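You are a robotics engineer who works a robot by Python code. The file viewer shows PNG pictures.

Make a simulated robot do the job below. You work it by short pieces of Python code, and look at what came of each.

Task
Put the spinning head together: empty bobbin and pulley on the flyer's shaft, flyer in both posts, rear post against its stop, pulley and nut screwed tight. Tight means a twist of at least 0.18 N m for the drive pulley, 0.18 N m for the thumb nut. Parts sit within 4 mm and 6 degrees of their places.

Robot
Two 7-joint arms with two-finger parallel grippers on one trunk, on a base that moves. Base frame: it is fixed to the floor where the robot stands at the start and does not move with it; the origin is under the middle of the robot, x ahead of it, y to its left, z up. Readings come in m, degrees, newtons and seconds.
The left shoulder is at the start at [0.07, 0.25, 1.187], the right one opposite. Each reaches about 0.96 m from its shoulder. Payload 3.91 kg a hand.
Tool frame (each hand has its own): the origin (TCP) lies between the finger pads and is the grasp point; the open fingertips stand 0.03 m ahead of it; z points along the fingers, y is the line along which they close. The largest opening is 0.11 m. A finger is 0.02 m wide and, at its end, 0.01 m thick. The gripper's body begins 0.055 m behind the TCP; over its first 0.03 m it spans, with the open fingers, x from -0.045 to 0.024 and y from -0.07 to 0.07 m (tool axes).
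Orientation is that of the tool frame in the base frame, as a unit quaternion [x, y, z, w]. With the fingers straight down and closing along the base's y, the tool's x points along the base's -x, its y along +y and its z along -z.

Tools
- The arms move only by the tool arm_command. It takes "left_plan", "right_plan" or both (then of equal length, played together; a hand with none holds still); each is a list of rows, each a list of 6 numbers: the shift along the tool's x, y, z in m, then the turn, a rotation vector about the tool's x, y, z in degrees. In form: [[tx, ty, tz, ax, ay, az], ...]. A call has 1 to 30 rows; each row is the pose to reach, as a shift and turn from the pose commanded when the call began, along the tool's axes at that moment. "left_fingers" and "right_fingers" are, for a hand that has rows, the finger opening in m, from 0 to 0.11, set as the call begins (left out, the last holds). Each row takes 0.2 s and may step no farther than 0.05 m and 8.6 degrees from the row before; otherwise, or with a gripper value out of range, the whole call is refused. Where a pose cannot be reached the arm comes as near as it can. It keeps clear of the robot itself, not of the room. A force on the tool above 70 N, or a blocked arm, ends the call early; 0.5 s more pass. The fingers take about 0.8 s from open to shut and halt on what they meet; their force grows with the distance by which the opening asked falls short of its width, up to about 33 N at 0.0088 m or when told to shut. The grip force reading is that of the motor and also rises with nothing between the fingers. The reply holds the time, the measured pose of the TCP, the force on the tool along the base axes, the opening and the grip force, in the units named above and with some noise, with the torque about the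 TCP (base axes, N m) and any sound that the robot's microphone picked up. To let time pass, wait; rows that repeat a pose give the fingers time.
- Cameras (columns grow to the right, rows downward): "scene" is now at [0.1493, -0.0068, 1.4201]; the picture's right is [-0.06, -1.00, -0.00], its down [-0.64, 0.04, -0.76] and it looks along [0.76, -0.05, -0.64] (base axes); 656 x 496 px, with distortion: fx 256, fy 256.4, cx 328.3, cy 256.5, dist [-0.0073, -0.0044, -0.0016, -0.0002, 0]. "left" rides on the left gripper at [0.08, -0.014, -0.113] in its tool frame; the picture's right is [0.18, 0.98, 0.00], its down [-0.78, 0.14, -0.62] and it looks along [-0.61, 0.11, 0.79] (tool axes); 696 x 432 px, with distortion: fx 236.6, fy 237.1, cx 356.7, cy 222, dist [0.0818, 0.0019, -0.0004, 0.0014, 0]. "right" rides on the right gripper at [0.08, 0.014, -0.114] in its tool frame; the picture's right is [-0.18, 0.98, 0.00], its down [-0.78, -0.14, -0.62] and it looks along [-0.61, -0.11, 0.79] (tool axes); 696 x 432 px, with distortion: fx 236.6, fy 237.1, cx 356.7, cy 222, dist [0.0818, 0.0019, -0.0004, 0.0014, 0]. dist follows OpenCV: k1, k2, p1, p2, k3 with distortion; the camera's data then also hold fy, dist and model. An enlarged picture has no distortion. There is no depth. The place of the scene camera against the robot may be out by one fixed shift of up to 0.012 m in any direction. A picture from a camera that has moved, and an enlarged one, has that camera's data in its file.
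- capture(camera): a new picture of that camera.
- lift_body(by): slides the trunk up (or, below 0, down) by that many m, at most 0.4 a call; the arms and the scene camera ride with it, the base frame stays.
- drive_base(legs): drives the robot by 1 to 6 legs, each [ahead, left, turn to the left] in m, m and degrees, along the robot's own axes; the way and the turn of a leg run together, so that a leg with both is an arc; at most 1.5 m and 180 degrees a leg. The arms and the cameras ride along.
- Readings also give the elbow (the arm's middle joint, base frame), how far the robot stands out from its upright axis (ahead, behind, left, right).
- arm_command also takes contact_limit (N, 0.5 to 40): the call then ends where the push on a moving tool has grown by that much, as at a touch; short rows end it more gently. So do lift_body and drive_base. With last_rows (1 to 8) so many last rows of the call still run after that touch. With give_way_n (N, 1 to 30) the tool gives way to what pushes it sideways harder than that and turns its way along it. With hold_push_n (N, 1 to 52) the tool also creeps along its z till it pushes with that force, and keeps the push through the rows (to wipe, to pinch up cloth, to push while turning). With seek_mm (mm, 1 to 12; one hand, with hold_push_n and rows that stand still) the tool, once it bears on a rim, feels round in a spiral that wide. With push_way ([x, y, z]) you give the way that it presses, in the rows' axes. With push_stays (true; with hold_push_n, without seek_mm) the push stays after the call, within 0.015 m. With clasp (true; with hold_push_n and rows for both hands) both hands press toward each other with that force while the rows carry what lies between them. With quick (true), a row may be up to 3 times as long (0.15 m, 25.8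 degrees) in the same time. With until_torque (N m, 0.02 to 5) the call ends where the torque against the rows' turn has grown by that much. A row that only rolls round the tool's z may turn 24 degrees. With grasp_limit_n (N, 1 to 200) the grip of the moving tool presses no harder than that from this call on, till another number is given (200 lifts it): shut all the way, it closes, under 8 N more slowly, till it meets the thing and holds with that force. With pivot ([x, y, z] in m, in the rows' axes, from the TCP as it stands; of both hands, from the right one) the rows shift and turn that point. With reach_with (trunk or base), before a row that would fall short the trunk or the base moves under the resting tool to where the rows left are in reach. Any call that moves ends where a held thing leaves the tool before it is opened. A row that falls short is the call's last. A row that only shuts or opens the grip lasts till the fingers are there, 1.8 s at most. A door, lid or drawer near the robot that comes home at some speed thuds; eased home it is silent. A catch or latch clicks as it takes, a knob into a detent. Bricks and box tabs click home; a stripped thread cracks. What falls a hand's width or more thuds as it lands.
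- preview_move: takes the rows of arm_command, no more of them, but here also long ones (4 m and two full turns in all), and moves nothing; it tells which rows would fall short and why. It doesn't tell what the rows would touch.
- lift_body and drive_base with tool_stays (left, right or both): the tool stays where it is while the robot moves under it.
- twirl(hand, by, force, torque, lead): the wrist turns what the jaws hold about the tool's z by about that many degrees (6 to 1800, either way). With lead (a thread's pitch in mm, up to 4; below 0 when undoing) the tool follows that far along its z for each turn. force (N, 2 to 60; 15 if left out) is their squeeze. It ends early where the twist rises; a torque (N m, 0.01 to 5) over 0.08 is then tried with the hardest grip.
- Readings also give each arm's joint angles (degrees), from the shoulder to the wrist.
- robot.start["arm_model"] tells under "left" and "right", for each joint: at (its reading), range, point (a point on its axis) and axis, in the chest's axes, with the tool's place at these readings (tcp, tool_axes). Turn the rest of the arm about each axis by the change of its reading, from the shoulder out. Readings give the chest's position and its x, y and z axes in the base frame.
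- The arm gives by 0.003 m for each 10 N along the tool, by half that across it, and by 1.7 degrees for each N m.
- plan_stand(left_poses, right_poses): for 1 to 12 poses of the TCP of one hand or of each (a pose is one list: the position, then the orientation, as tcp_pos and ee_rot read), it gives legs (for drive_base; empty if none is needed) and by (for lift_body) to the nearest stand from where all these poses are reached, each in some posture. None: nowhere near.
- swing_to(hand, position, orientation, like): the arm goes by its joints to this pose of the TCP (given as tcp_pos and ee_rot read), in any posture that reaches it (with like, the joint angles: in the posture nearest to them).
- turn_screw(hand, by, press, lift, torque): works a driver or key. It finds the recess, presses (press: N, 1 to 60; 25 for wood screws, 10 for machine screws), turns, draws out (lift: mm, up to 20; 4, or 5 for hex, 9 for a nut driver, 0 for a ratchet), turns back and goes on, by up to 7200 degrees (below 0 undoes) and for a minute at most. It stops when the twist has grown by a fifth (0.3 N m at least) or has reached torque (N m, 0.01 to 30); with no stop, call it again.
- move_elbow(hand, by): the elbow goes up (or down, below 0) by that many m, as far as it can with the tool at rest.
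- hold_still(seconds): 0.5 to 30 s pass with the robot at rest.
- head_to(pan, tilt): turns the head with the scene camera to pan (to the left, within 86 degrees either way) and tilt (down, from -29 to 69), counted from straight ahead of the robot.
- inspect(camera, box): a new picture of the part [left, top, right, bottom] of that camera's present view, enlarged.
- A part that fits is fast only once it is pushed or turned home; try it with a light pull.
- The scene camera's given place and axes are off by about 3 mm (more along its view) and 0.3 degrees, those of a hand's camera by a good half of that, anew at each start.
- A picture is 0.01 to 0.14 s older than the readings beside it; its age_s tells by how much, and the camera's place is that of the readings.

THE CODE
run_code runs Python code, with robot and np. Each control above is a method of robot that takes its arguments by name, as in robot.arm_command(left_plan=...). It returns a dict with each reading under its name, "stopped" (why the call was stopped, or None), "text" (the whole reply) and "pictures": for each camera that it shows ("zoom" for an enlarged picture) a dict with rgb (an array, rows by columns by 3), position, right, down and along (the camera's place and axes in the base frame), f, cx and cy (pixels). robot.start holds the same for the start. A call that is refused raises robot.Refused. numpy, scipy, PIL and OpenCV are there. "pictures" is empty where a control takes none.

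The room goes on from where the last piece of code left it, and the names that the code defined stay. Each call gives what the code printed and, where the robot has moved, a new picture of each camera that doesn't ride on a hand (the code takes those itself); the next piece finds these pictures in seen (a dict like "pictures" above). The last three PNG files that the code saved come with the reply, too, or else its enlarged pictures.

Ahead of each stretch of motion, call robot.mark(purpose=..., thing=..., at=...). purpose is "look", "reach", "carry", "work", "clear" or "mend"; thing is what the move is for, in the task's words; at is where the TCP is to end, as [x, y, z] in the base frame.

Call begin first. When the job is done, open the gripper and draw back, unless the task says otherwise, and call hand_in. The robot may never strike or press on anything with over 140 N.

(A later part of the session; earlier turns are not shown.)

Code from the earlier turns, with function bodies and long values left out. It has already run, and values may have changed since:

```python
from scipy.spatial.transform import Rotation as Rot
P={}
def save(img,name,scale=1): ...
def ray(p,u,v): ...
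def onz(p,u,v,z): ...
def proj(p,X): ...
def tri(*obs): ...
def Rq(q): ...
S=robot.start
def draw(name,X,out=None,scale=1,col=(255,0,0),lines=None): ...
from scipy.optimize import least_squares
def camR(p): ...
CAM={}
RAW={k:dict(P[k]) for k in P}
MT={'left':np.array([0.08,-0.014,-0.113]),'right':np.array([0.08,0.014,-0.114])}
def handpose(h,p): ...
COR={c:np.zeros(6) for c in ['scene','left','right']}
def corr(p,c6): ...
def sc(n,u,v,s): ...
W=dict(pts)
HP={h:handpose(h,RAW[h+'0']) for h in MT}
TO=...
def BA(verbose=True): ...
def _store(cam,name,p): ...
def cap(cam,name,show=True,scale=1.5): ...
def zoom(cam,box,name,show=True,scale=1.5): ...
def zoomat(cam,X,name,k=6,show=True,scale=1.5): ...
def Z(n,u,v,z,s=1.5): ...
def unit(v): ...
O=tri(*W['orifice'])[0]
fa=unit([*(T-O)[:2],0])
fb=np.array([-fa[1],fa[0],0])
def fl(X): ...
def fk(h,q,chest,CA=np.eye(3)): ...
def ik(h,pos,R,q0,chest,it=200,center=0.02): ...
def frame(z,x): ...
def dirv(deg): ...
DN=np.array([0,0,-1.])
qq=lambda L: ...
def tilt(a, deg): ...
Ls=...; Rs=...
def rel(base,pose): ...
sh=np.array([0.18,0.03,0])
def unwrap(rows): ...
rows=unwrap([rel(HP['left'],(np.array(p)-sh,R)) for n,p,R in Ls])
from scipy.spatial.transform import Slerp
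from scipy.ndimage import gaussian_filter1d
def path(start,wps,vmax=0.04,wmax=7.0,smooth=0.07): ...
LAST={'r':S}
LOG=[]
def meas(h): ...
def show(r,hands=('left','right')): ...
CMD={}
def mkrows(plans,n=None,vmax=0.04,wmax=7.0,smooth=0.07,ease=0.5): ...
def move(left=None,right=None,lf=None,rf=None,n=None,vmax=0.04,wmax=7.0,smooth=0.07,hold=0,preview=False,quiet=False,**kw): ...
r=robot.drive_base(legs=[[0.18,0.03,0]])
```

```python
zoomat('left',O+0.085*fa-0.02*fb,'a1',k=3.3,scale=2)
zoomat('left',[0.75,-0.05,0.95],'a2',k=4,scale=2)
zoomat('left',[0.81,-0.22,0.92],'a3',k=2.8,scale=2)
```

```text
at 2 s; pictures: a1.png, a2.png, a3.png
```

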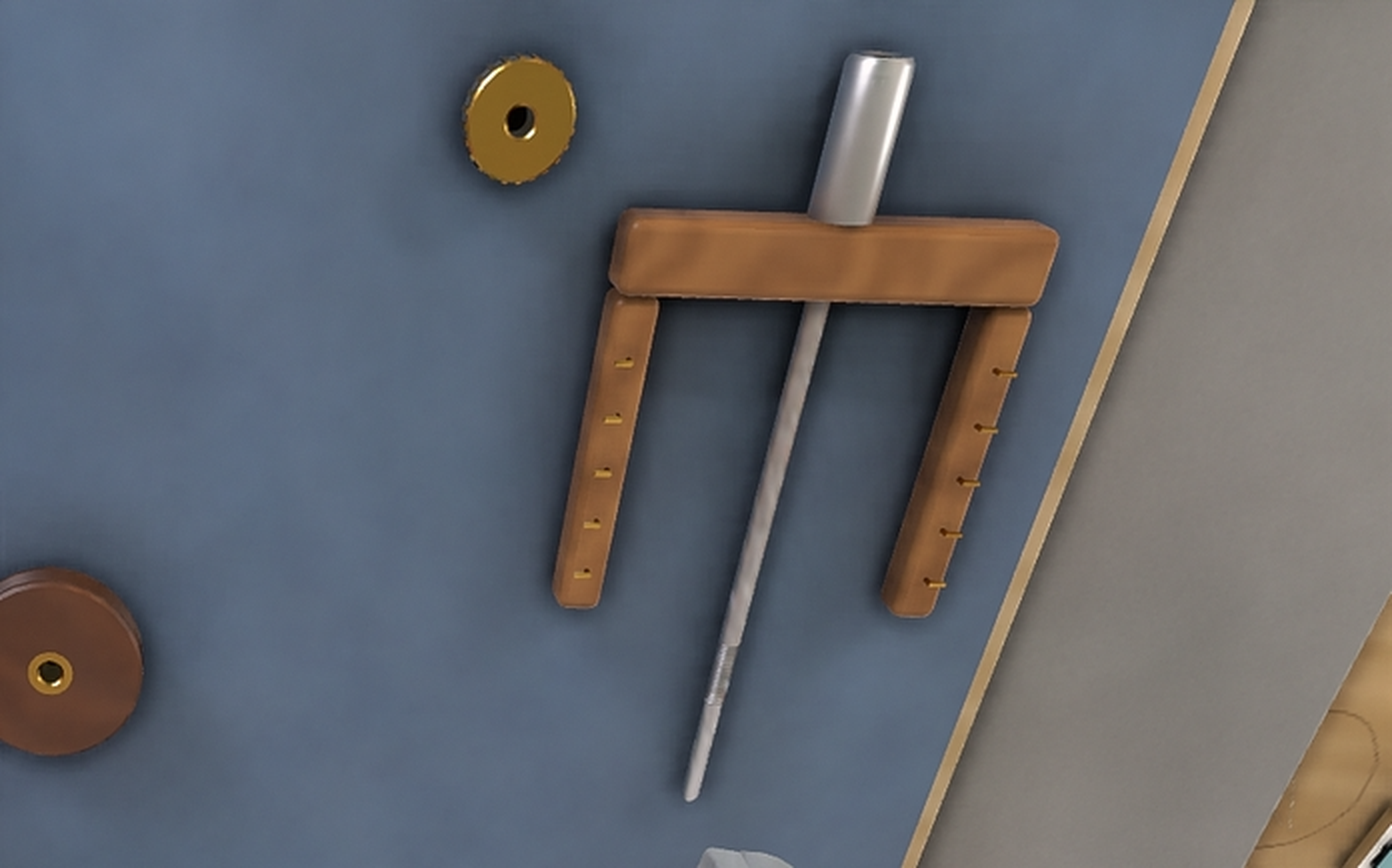

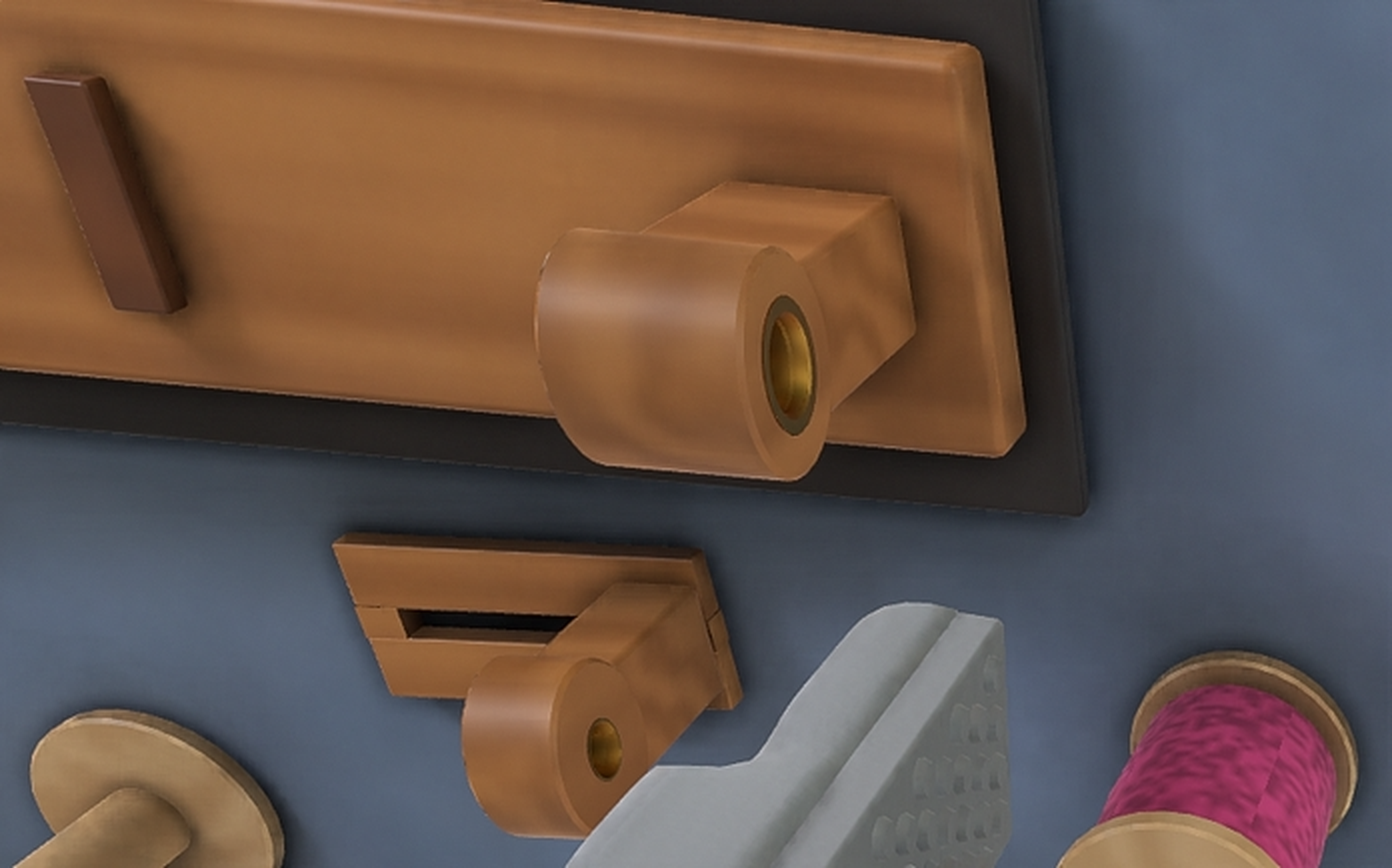

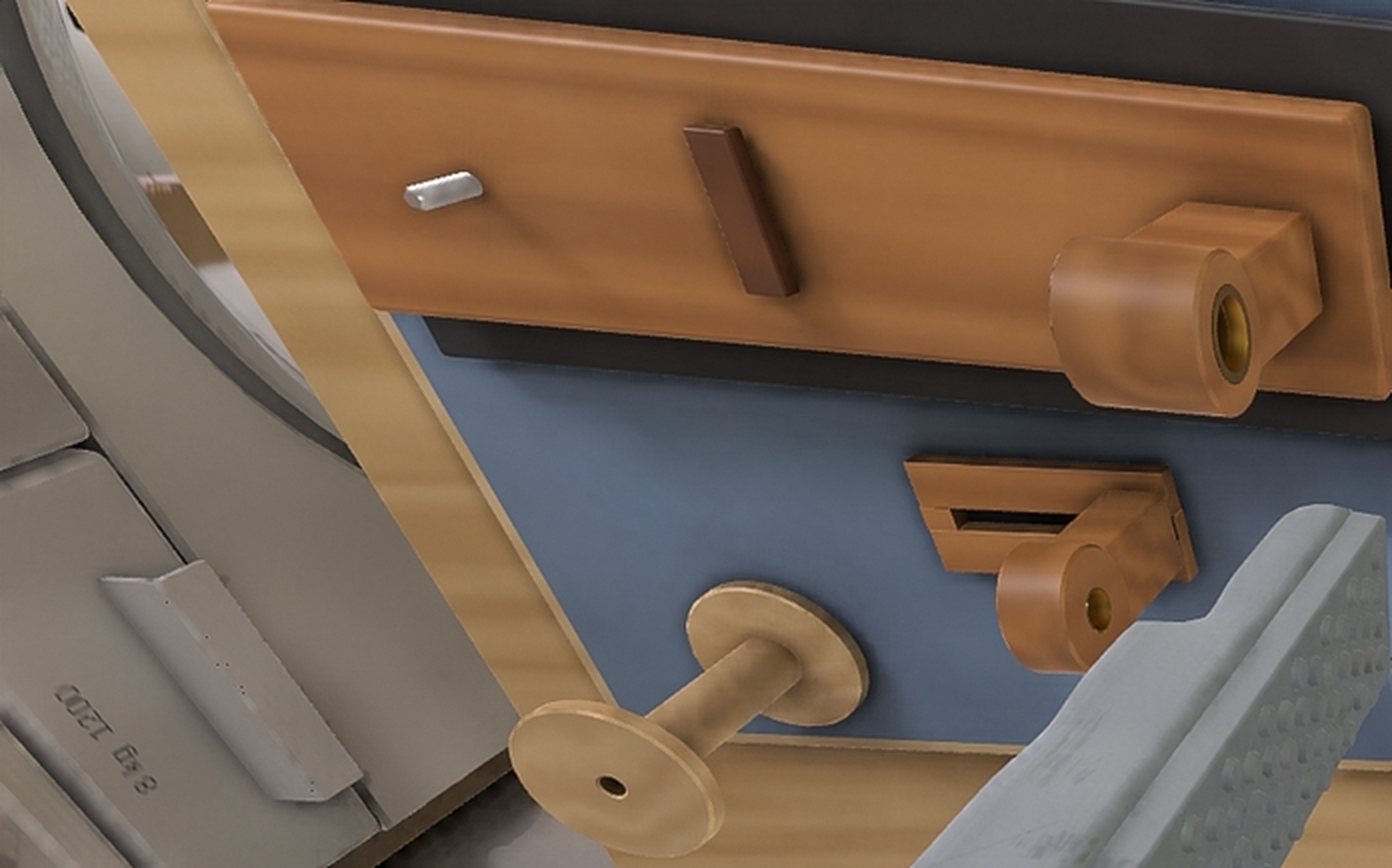

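```python
zoomat('right',[0.74,0.02,0.94],'b1',k=3.5,scale=2)
zoomat('right',[0.76,-0.2,0.90],'b2',k=3,scale=2)
zoom('scene',[315,232,475,352],'c1',scale=2)
```

```text
at 2 s; pictures: b1.png, b2.png, c1.png
```

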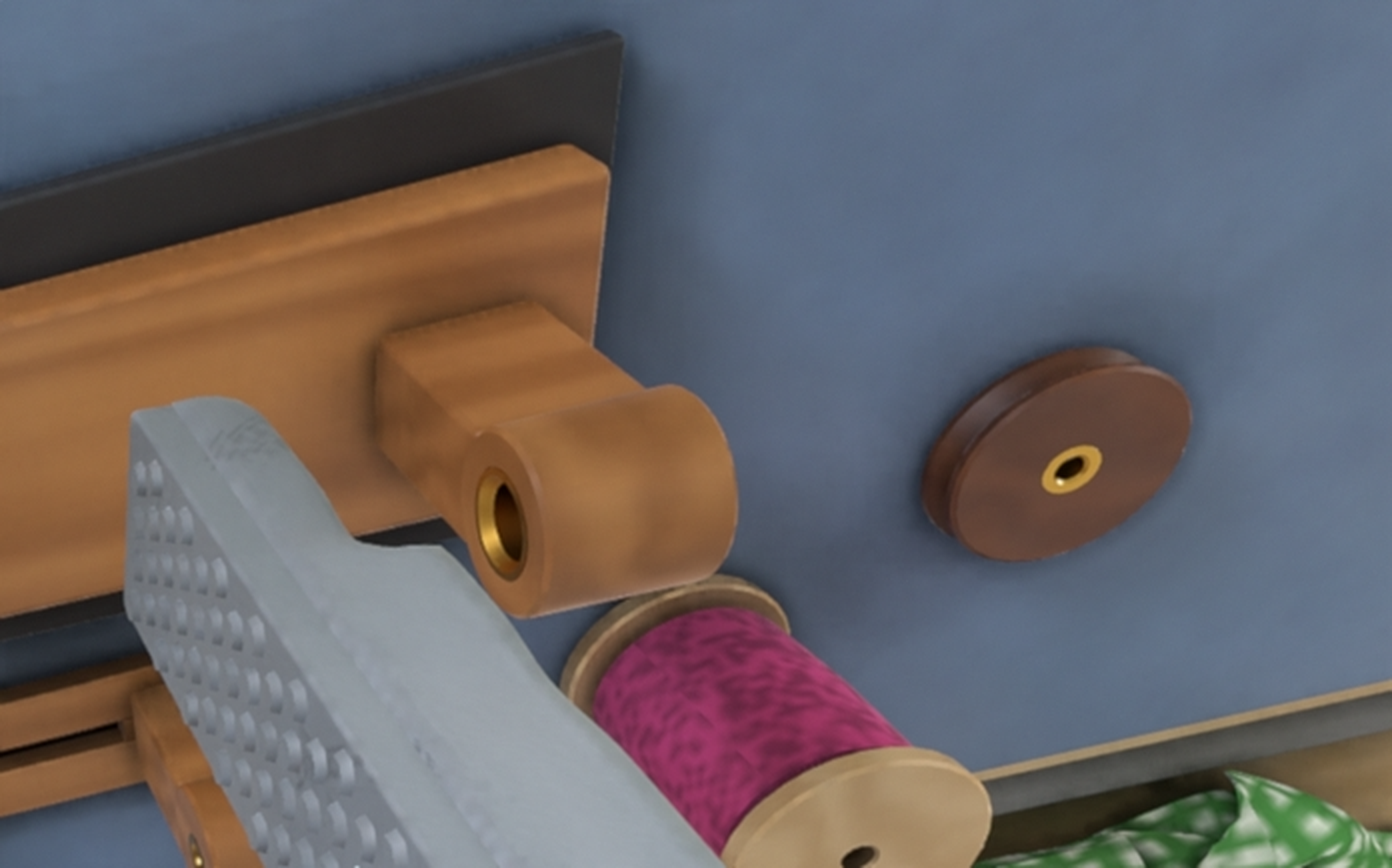

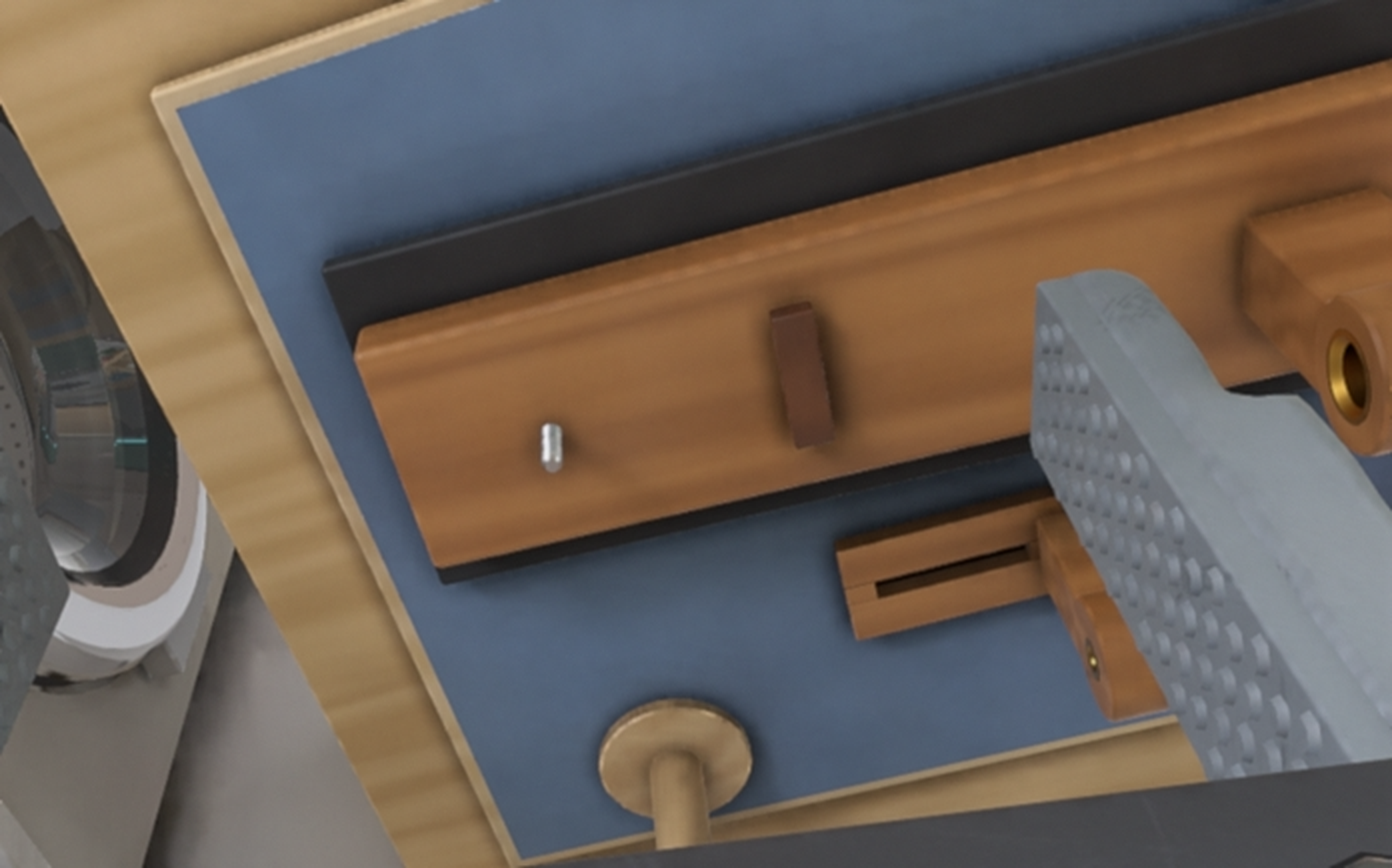

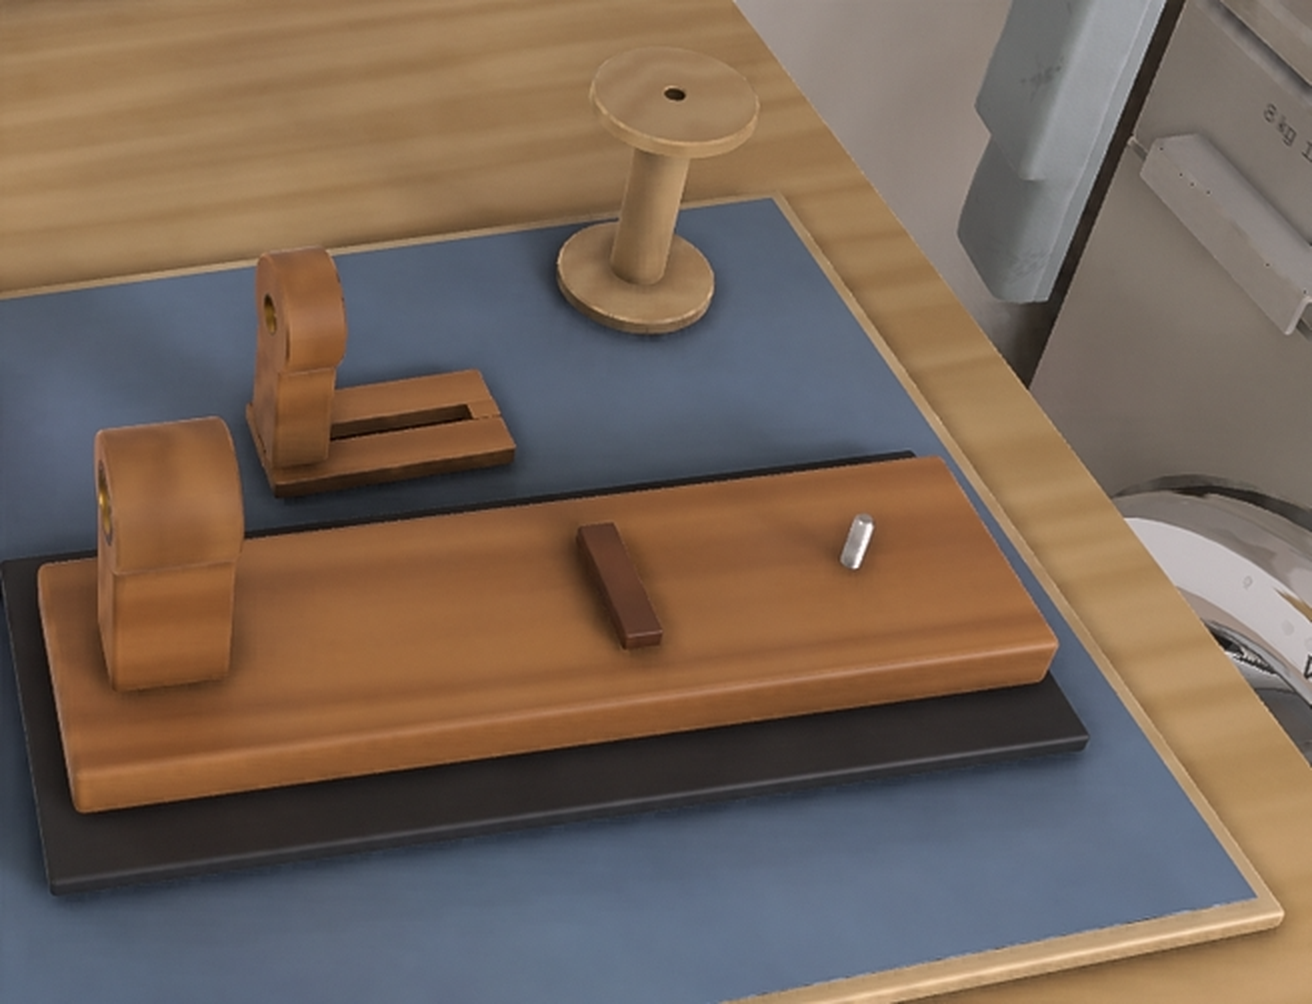

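```python
W['nut'].append(sc('a1',519.5,121.5,2))
W['pulley']+= [sc('a1',50.5,673,2),sc('b1',1072,469,2)]
W['tip'].append(sc('a1',691,798,2))
W['orifice'].append(sc('a1',881,54,2))
W['studtop']+=[sc('a3',414,198,2),sc('b2',552,465,2),sc('c1',864.5,519,2)]
W['matR']+=[sc('b2',176,109,2),sc('c1',1257,897,2)]
W['matFR']=[sc('bob',706,416,1.5),sc('c1',772,198,2),sc('b2',521,859,2)]
W['bobtop']=[sc('bob',501,184,1.5),sc('c1',675,93,2),sc('a3',612,786,2)]
W['fullbob']=[('sz3',304,93),sc('b1',860,858,2)]
W['fbo']=[('sz3',439,209),('lz2',204,295),sc('a2',789,365,2),sc('c1',105,503,2)]
W['rbf']=[sc('post',237,271,1.5),sc('a2',604,748,2),sc('c1',271,314,2)]
W['footFR']=[sc('post',611,412,1.5),sc('a2',391,695,2),sc('c1',478,369,2),sc('b2',857,640,2)]
W['footNR']=[sc('post',663,525,1.5),sc('a2',332,545,2),sc('c1',516,448,2),sc('b2',836,550,2)]
W['slotFR']=[sc('post',588,462,1.5),sc('a2',408,639,2),sc('c1',466,404,2),sc('b2',878,598,2)]
W['slotNR']=[sc('post',597,484,1.5),sc('a2',396,608,2),sc('c1',473,419,2),sc('b2',874,581,2)]
W['stopNR']=[sc('a2',24,79,2),sc('c1',663,633,2),sc('b2',770,318,2),('lz3',428,250)]
W['stopFR']=[sc('a2',114,308,2),sc('c1',613,522,2),sc('b2',795,449,2)]
W['studbase']=[sc('a3',473,182,2),sc('b2',551.5,431,2),sc('c1',850,562,2)]
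BA()
```

```text
rms 0.5982749692909825 1.993979281627041
scene [ 6.1133  4.1113 11.9624] [0.2712 0.3186 0.0641] [0.5306 0.708  0.5181] [0.0876 0.0622 0.0374]
left [ 0.5261 -1.5476  0.0917] [-0.2917  0.0398 -0.1596] [0.1704 0.3969 0.5922] [0.0817 0.0575 0.0521]
right [ 1.6971 -2.8508  3.6582] [ 0.0553  0.0847 -0.0243] [0.1659 0.4035 0.5891] [0.0908 0.0553 0.0569]
[ 0.0238  0.0457  0.0251 -0.0636  0.0097  0.0555  0.0296]
nut (array([0.6293, 0.2264, 0.8939]), [0.0002, 0.0005, 0.0002, 0.0004]) [0.0007 0.0006 0.0013]
pulley (array([0.7884, 0.135 , 0.8968]), [0.0004, 0.0004, 0.0012, 0.0005, 0.0012]) [0.0009 0.0006 0.0013]
tip (array([0.7958, 0.3369, 0.8912]), [0.001, 0.0009, 0.0006, 0.0001]) [0.0013 0.0011 0.0017]
studtop (array([ 0.7442, -0.2461,  0.9319]), [0.0002, 0.0006, 0.0008, 0.0008, 0.0005]) [0.0008 0.0006 0.0012]
orifice (array([0.6009, 0.3059, 0.8935]), [0.0001, 0.0006, 0.0004]) [0.0008 0.0009 0.0016]
matL (array([0.5487, 0.3834, 0.8829]), [0.0004, 0.0004]) [0.0017 0.0023 0.0034]
matR (array([ 0.6411, -0.3351,  0.8809]), [0.0004, 0.0005, 0.0014, 0.0008, 0.0002]) [0.0008 0.0007 0.0014]
tabR (array([ 0.5955, -0.3897,  0.8725]), [0.0007, 0.0006, 0.0011]) [0.0011 0.0011 0.0017]
brass (array([0.5736, 0.0626, 0.8749]), [0.0002, 0.0002, 0.0002]) [0.0008 0.0006 0.0014]
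matFL (array([0.8612, 0.4227, 0.8849]), [0.0002, 0.0002]) [0.0029 0.0028 0.0024]
matFR (array([ 0.9539, -0.2951,  0.883 ]), [0.0003, 0.0004, 0.0002]) [0.0035 0.0013 0.0032]
bobtop (array([ 0.9068, -0.2264,  0.9732]), [0.0003, 0.0004, 0.0001]) [0.0017 0.0013 0.0017]
fullbob (array([0.8421, 0.0556, 0.9716]), [0.0001, 0.0001]) [0.0017 0.0012 0.0017]
fbo (array([ 0.7221, -0.0129,  0.9818]), [0.0002, 0.0004, 0.0004, 0.0001]) [0.0009 0.0005 0.0013]
rbf (array([ 0.8268, -0.0741,  0.9517]), [0.0002, 0.0002, 0.0001]) [0.0014 0.0008 0.0017]
footFR (array([ 0.8589, -0.1561,  0.8906]), [0.0001, 0.0003, 0.0004, 0.0003]) [0.0011 0.0006 0.0014]
footNR (array([ 0.82  , -0.1611,  0.8902]), [0.0004, 0.0004, 0.0004, 0.0006]) [0.001  0.0006 0.0014]
slotFR (array([ 0.8419, -0.1484,  0.8906]), [0.0002, 0.0003, 0.0005, 0.0]) [0.001  0.0006 0.0014]
slotNR (array([ 0.8341, -0.1493,  0.8909]), [0.0001, 0.0004, 0.0006, 0.0003]) [0.001  0.0006 0.0014]
stopNR (array([ 0.7173, -0.1787,  0.9182]), [0.0008, 0.0007, 0.0005, 0.0009]) [0.0007 0.0005 0.0012]
stopFR (array([ 0.7599, -0.1749,  0.919 ]), [0.0006, 0.0007, 0.0006]) [0.0008 0.0006 0.0013]
studbase (array([ 0.7441, -0.2459,  0.9128]), [0.0005, 0.0006, 0.0004]) [0.0008 0.0007 0.0013]
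at 2 s; pictures: none, as the robot has not moved
```

```python
STAND0={k for k in RAW if any(np.linalg.norm(RAW[k]['position']-RAW[j]['position'])<1e-3 for j in ('s0','left0','right0'))}
def xf(p,s):
    q=dict(p); Rz=Rot.from_rotvec([0,0,s[2]]).as_matrix()
    q['position']=Rz@p['position']+[s[0],s[1],0]
    for k in('right','down','along'): q[k]=Rz@p[k]
    return q
def BA(verbose=True,show_pts=True,gs=(0.0002,0.0003)):
    names=list(W)
    used=sorted({o[0] for k in names for o in W[k]}|{o[0] for _,_,o in TO})
    gk=lambda n:(CAM[n],)+tuple(np.round(RAW[n]['position'],3))
    groups=sorted({gk(n) for n in used}); G={n:groups.index(gk(n)) for n in used}
    n0=28; n1=n0+6*len(groups)
    x0=np.concatenate([COR['scene'],COR['left'],COR['right'],[0.024,0.045,0.025,-0.065, 0.01,0.055,0.03],np.zeros(3+6*len(groups))]+[tri(*W[k])[0] for k in names])
    def res(x):
        C={c:x[6*i:6*i+6] for i,c in enumerate(['scene','left','right'])}; g=x[18:25]; out=[]; cache={}
        def pc(n,own):
            if (n,own) not in cache:
                p=corr(RAW[n],C[CAM[n]]+(0 if own==2 else x[n0+6*G[n]:n0+6*G[n]+6]))
                cache[(n,own)]=xf(p,x[25:28]) if (n in STAND0 and own==0) else p
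            return cache[(n,own)]
        def e(o,X,s,own=0):
            p=pc(o[0],own); d=np.linalg.norm(X-p['position']); sig=np.hypot(0.0006,s/d)
            return (proj(p,X)-o[1:3])/p['f']/sig*(((X-p['position'])@p['along'])/d)**1.5
        for j,k in enumerate(names):
            for o in W[k]: out+=list(e(o,x[n1+3*j:n1+3*j+3],0.0002))
        for key,(t,R),o in TO:
            if key[0]=='s': X=[g[0],[-g[1],-g[2],g[2],g[1]][key[1]],g[3]]; s=0.0002
            else: X=[key[1]*g[4],key[2]*g[5],g[6]]; s=0.0004
            scn=CAM[o[0]]=='scene'
            out+=list(e(o,t+R@np.array(X),s+0.0007*scn,1 if scn else 2))
        out+=list(C['scene']/np.array([.008]*3+[.005]*3))
        for h in MT: out+=list(C[h]/np.array([.002]*3+[.003]*3))
        out+=list((g[4:]-[0.01,0.055,0.03])/0.0005)
        out+=list(x[25:28]/[.003,.003,.005])
        out+=list((x[n0:n1].reshape(-1,6)/np.array([gs[0]]*3+[gs[1]]*3)).ravel())
        return np.array(out)
    s=least_squares(res,x0,x_scale=0.001,max_nfev=6); x=s.x
    for i,c in enumerate(['scene','left','right']): COR[c]=x[6*i:6*i+6]
    for k in RAW:
        P[k]=corr(RAW[k],COR[CAM[k]])
        if k in STAND0: P[k]=xf(P[k],x[25:28])
    cov=np.linalg.inv(s.jac.T@s.jac); sd=np.sqrt(np.diag(cov))
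    if verbose:
        print('rms',np.sqrt(np.mean(s.fun**2)),np.abs(s.fun).max())
        for i,c in enumerate(COR): print(c,COR[c][:3]*1000,np.degrees(COR[c][3:]),sd[6*i:6*i+3]*1000,np.degrees(sd[6*i+3:6*i+6]))
        print(x[18:25],'stand',x[25:28],sd[25:28])
        if show_pts:
            for j,k in enumerate(names): print(k,tri(*W[k]),sd[n1+3*j:n1+3*j+3])
BA()
```

```text
rms 0.5389249067108658 2.030614881672515
scene [ 7.7965  3.6332 11.6655] [ 0.2031  0.1564 -0.0051] [0.7922 0.7571 0.7115] [0.0835 0.0861 0.0566]
left [ 0.3724 -1.4226  0.0345] [-0.1961  0.1029 -0.2266] [0.205  0.4044 0.741 ] [0.0877 0.0765 0.0567]
right [ 1.5704 -2.9541  3.5776] [ 0.0047  0.1484 -0.1651] [0.1913 0.406  0.7387] [0.091  0.069  0.0602]
[ 0.0237  0.0458  0.0251 -0.0635  0.0097  0.0555  0.0296] stand [ 0.0007 -0.0019  0.0011] [0.0005 0.0008 0.0009]
nut (array([0.6288, 0.2257, 0.8937]), [0.0002, 0.0004, 0.0002, 0.0003]) [0.0008 0.0007 0.0015]
pulley (array([0.7876, 0.1346, 0.8972]), [0.0005, 0.0002, 0.0008, 0.0006, 0.0009]) [0.001  0.0006 0.0015]
tip (array([0.7947, 0.3365, 0.8912]), [0.0008, 0.0004, 0.0006, 0.0003]) [0.0013 0.0012 0.0018]
studtop (array([ 0.7442, -0.2459,  0.9323]), [0.0002, 0.0004, 0.0008, 0.0009, 0.0005]) [0.0009 0.0006 0.0014]
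orifice (array([0.6001, 0.3051, 0.8936]), [0.0003, 0.0002, 0.0002]) [0.0008 0.0009 0.0017]
matL (array([0.548 , 0.3826, 0.8824]), [0.0002, 0.0002]) [0.0012 0.0016 0.0024]
matR (array([ 0.6417, -0.3354,  0.8815]), [0.0005, 0.0005, 0.0006, 0.0006, 0.0005]) [0.0008 0.0008 0.0015]
tabR (array([ 0.597 , -0.3906,  0.8727]), [0.0006, 0.0004, 0.0007]) [0.001  0.0011 0.0018]
brass (array([0.5736, 0.0614, 0.8749]), [0.0002, 0.0002, 0.0002]) [0.0007 0.0005 0.0014]
matFL (array([0.8602, 0.423 , 0.8846]), [0.0002, 0.0002]) [0.0023 0.0022 0.0023]
matFR (array([ 0.9547, -0.2946,  0.8826]), [0.0004, 0.0004, 0.0001]) [0.0026 0.001  0.0025]
bobtop (array([ 0.9066, -0.2258,  0.9733]), [0.0004, 0.0005, 0.0002]) [0.0015 0.0009 0.0015]
fullbob (array([0.8406, 0.0553, 0.9724]), [0.0002, 0.0002]) [0.0014 0.0008 0.0015]
fbo (array([ 0.7219, -0.0133,  0.9819]), [0.0004, 0.0002, 0.0001, 0.0003]) [0.0008 0.0004 0.0013]
rbf (array([ 0.8266, -0.0741,  0.9516]), [0.0002, 0.0001, 0.0002]) [0.0012 0.0006 0.0015]
footFR (array([ 0.8586, -0.1557,  0.8908]), [0.0001, 0.0003, 0.0005, 0.0005]) [0.0012 0.0006 0.0016]
footNR (array([ 0.8197, -0.1609,  0.8905]), [0.0003, 0.0002, 0.0005, 0.0004]) [0.0011 0.0005 0.0015]
slotFR (array([ 0.8416, -0.1481,  0.8909]), [0.0005, 0.0002, 0.0007, 0.0003]) [0.0012 0.0005 0.0015]
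slotNR (array([ 0.8337, -0.149 ,  0.8912]), [0.0003, 0.0003, 0.0007, 0.0004]) [0.0011 0.0005 0.0015]
stopNR (array([ 0.7171, -0.1787,  0.9187]), [0.0007, 0.0008, 0.0005, 0.001]) [0.0008 0.0005 0.0014]
stopFR (array([ 0.7598, -0.1747,  0.9191]), [0.0006, 0.0007, 0.0007]) [0.0009 0.0005 0.0014]
studbase (array([ 0.7441, -0.2458,  0.913 ]), [0.0006, 0.0008, 0.0004]) [0.001  0.0006 0.0015]
at 2 s; pictures: none, as the robot has not moved
```

```python
ZM=0.8828
O=tri(*W['orifice'])[0]; T=tri(*W['tip'])[0]; fa=unit([*(T-O)[:2],0]); fb=np.array([-fa[1],fa[0],0])
BOB=tri(*W['bobtop'])[0]
for h in MT: CMD[h]=meas(h)
gL=O+0.067*fa; gL[2]=ZM+0.0303+0.002
RL=tilt(fa,35)
pre=gL+[0,0,0.045]
midR=Rot.from_rotvec([0,0,np.radians(-94)]).as_matrix()@tilt(fa,17)
Lw=[((CMD['left'][0]+pre)/2+[0,0.02,0.02],midR),(pre,RL)]
Rw=[(BOB+[-0.07,0,0.13],frame(DN,dirv(175))),(BOB+[0,0,0.055],frame(DN,dirv(172)))]
pp=move(left=Lw,right=Rw,wmax=8,preview=True)
```

```text
left rows 25 max step 0.0142 8.28
right rows 25 max step 0.0143 0.42
every row is in reach
at 2 s; pictures: scene
```

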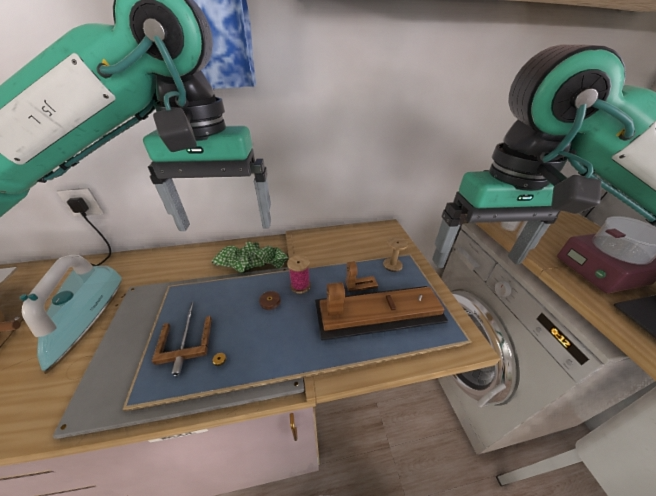

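```python
robot.mark(purpose='reach',thing='flyer (left hand) and empty bobbin (right hand)',at=[float(v) for v in gL])
r=move(left=Lw,right=Rw,wmax=8,lf=0.11,rf=0.08)
cap('left','l2',scale=2);cap('right','r2',scale=2)
```

```text
t 8.3 stopped: None chest [0.1849, 0.0299, 1.1869]
  left pos [0.6654 0.3193 0.9599] rd [0.6666, 0.318, 0.9609] F [0.1, 0.1, 0.9] T [-0.01, -0.01, 0.0] gap 0.1103 0.1 q [80.5, 68.2, -93.9, 138.4, -137.5, 79.8, 85.4] el [0.4145, 0.6398, 1.1582]
     err mm [-0.93  3.53 -0.23] deg [ 0.35 -0.13  0.12]
  right pos [ 0.906  -0.2242  1.0285] rd [0.9061, -0.2252, 1.028] F [-0.2, -0.6, -0.5] T [0.0, -0.03, 0.0] gap 0.0802 0.0 q [91.7, 34.0, -87.6, 70.9, -90.2, 93.4, -135.5] el [0.5941, -0.4292, 1.1987]
     err mm [-0.65  1.62  0.25] deg [-0.35 -0.12  0.2 ]
  extra {"left joints allow a turn about the tool's z of": [270.0, -90.0], "right joints allow a turn about the tool's z of": [300.0, -30.0]}
at 8 s; pictures: scene, l2.png, r2.png
```

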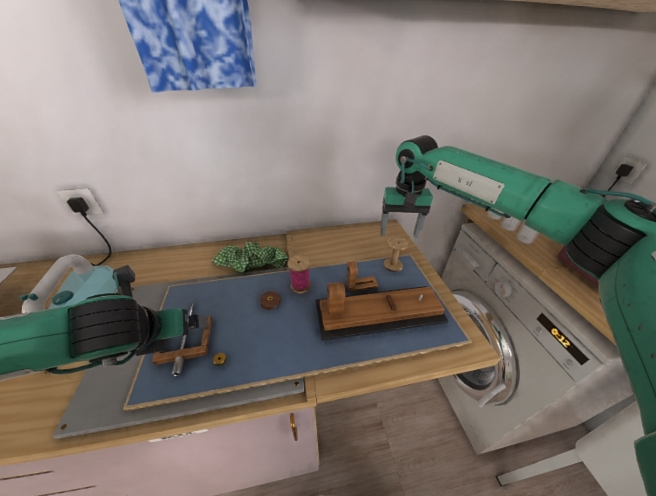

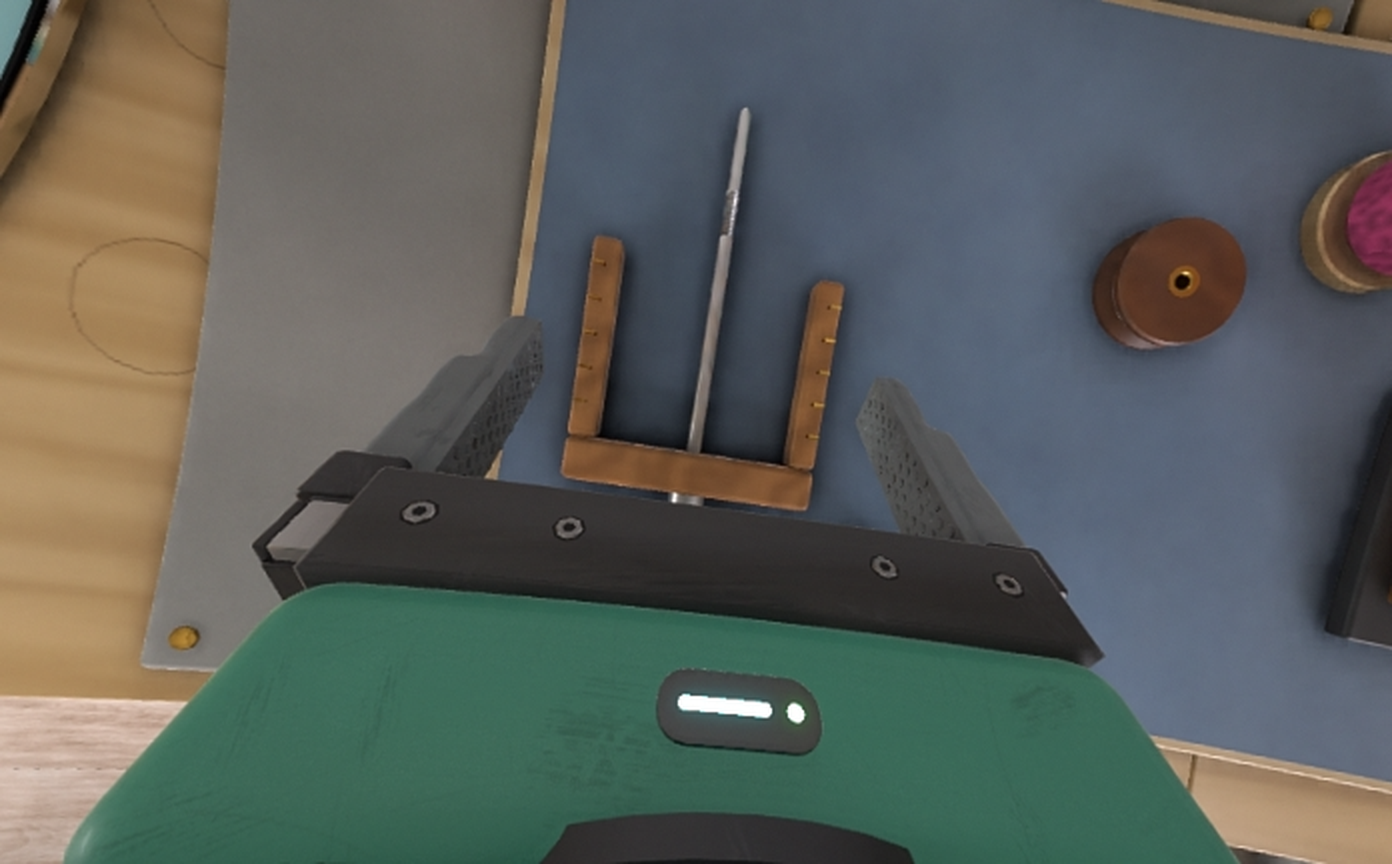

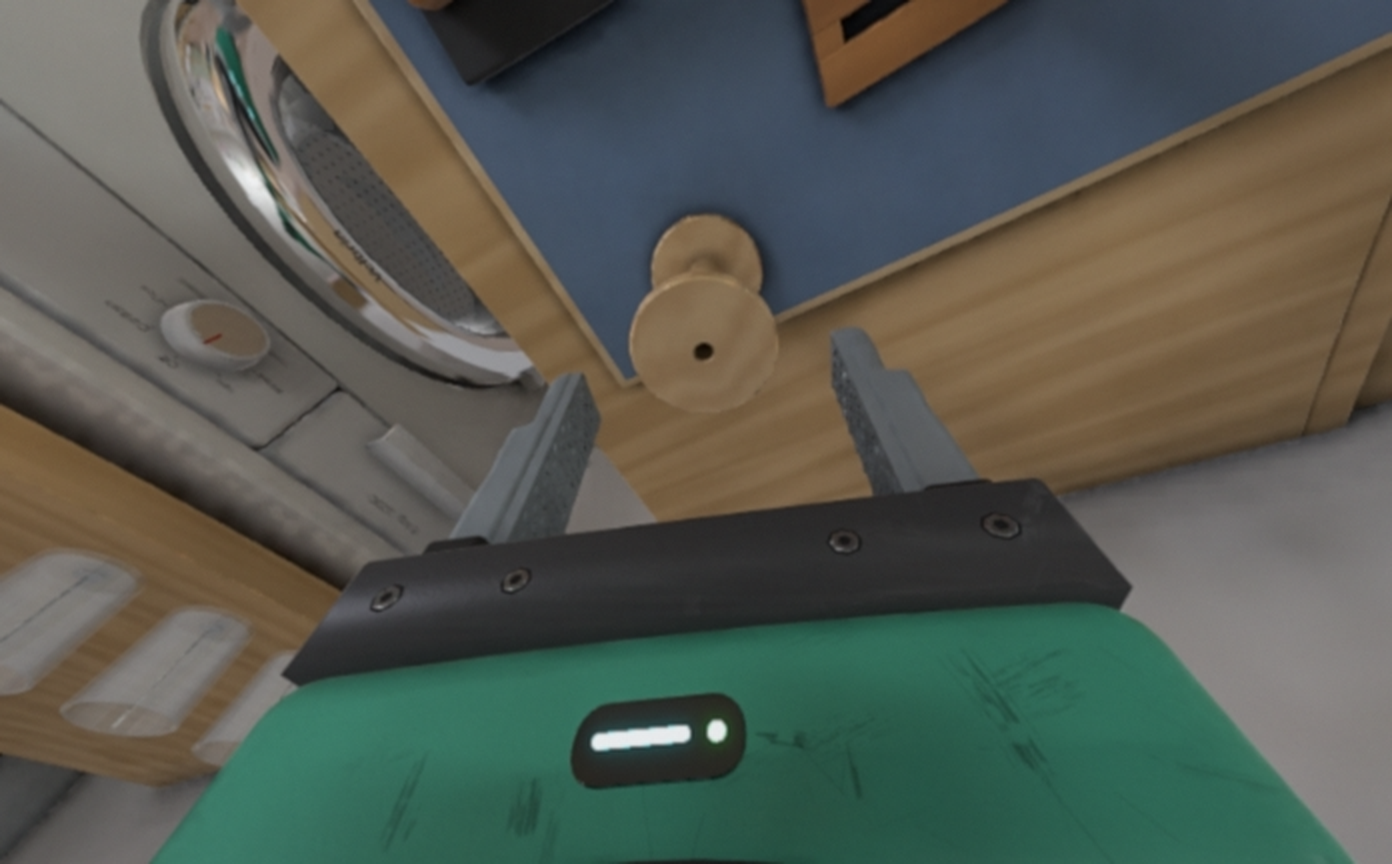

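```python
zoom('left',[190,45,530,256],'d1',scale=2)
zoomat('left',O+0.168*fa,'d2',k=6,scale=2)
zoom('right',[200,10,520,210],'d3',scale=2)
```

```text
at 8 s; pictures: d1.png, d2.png, d3.png
```

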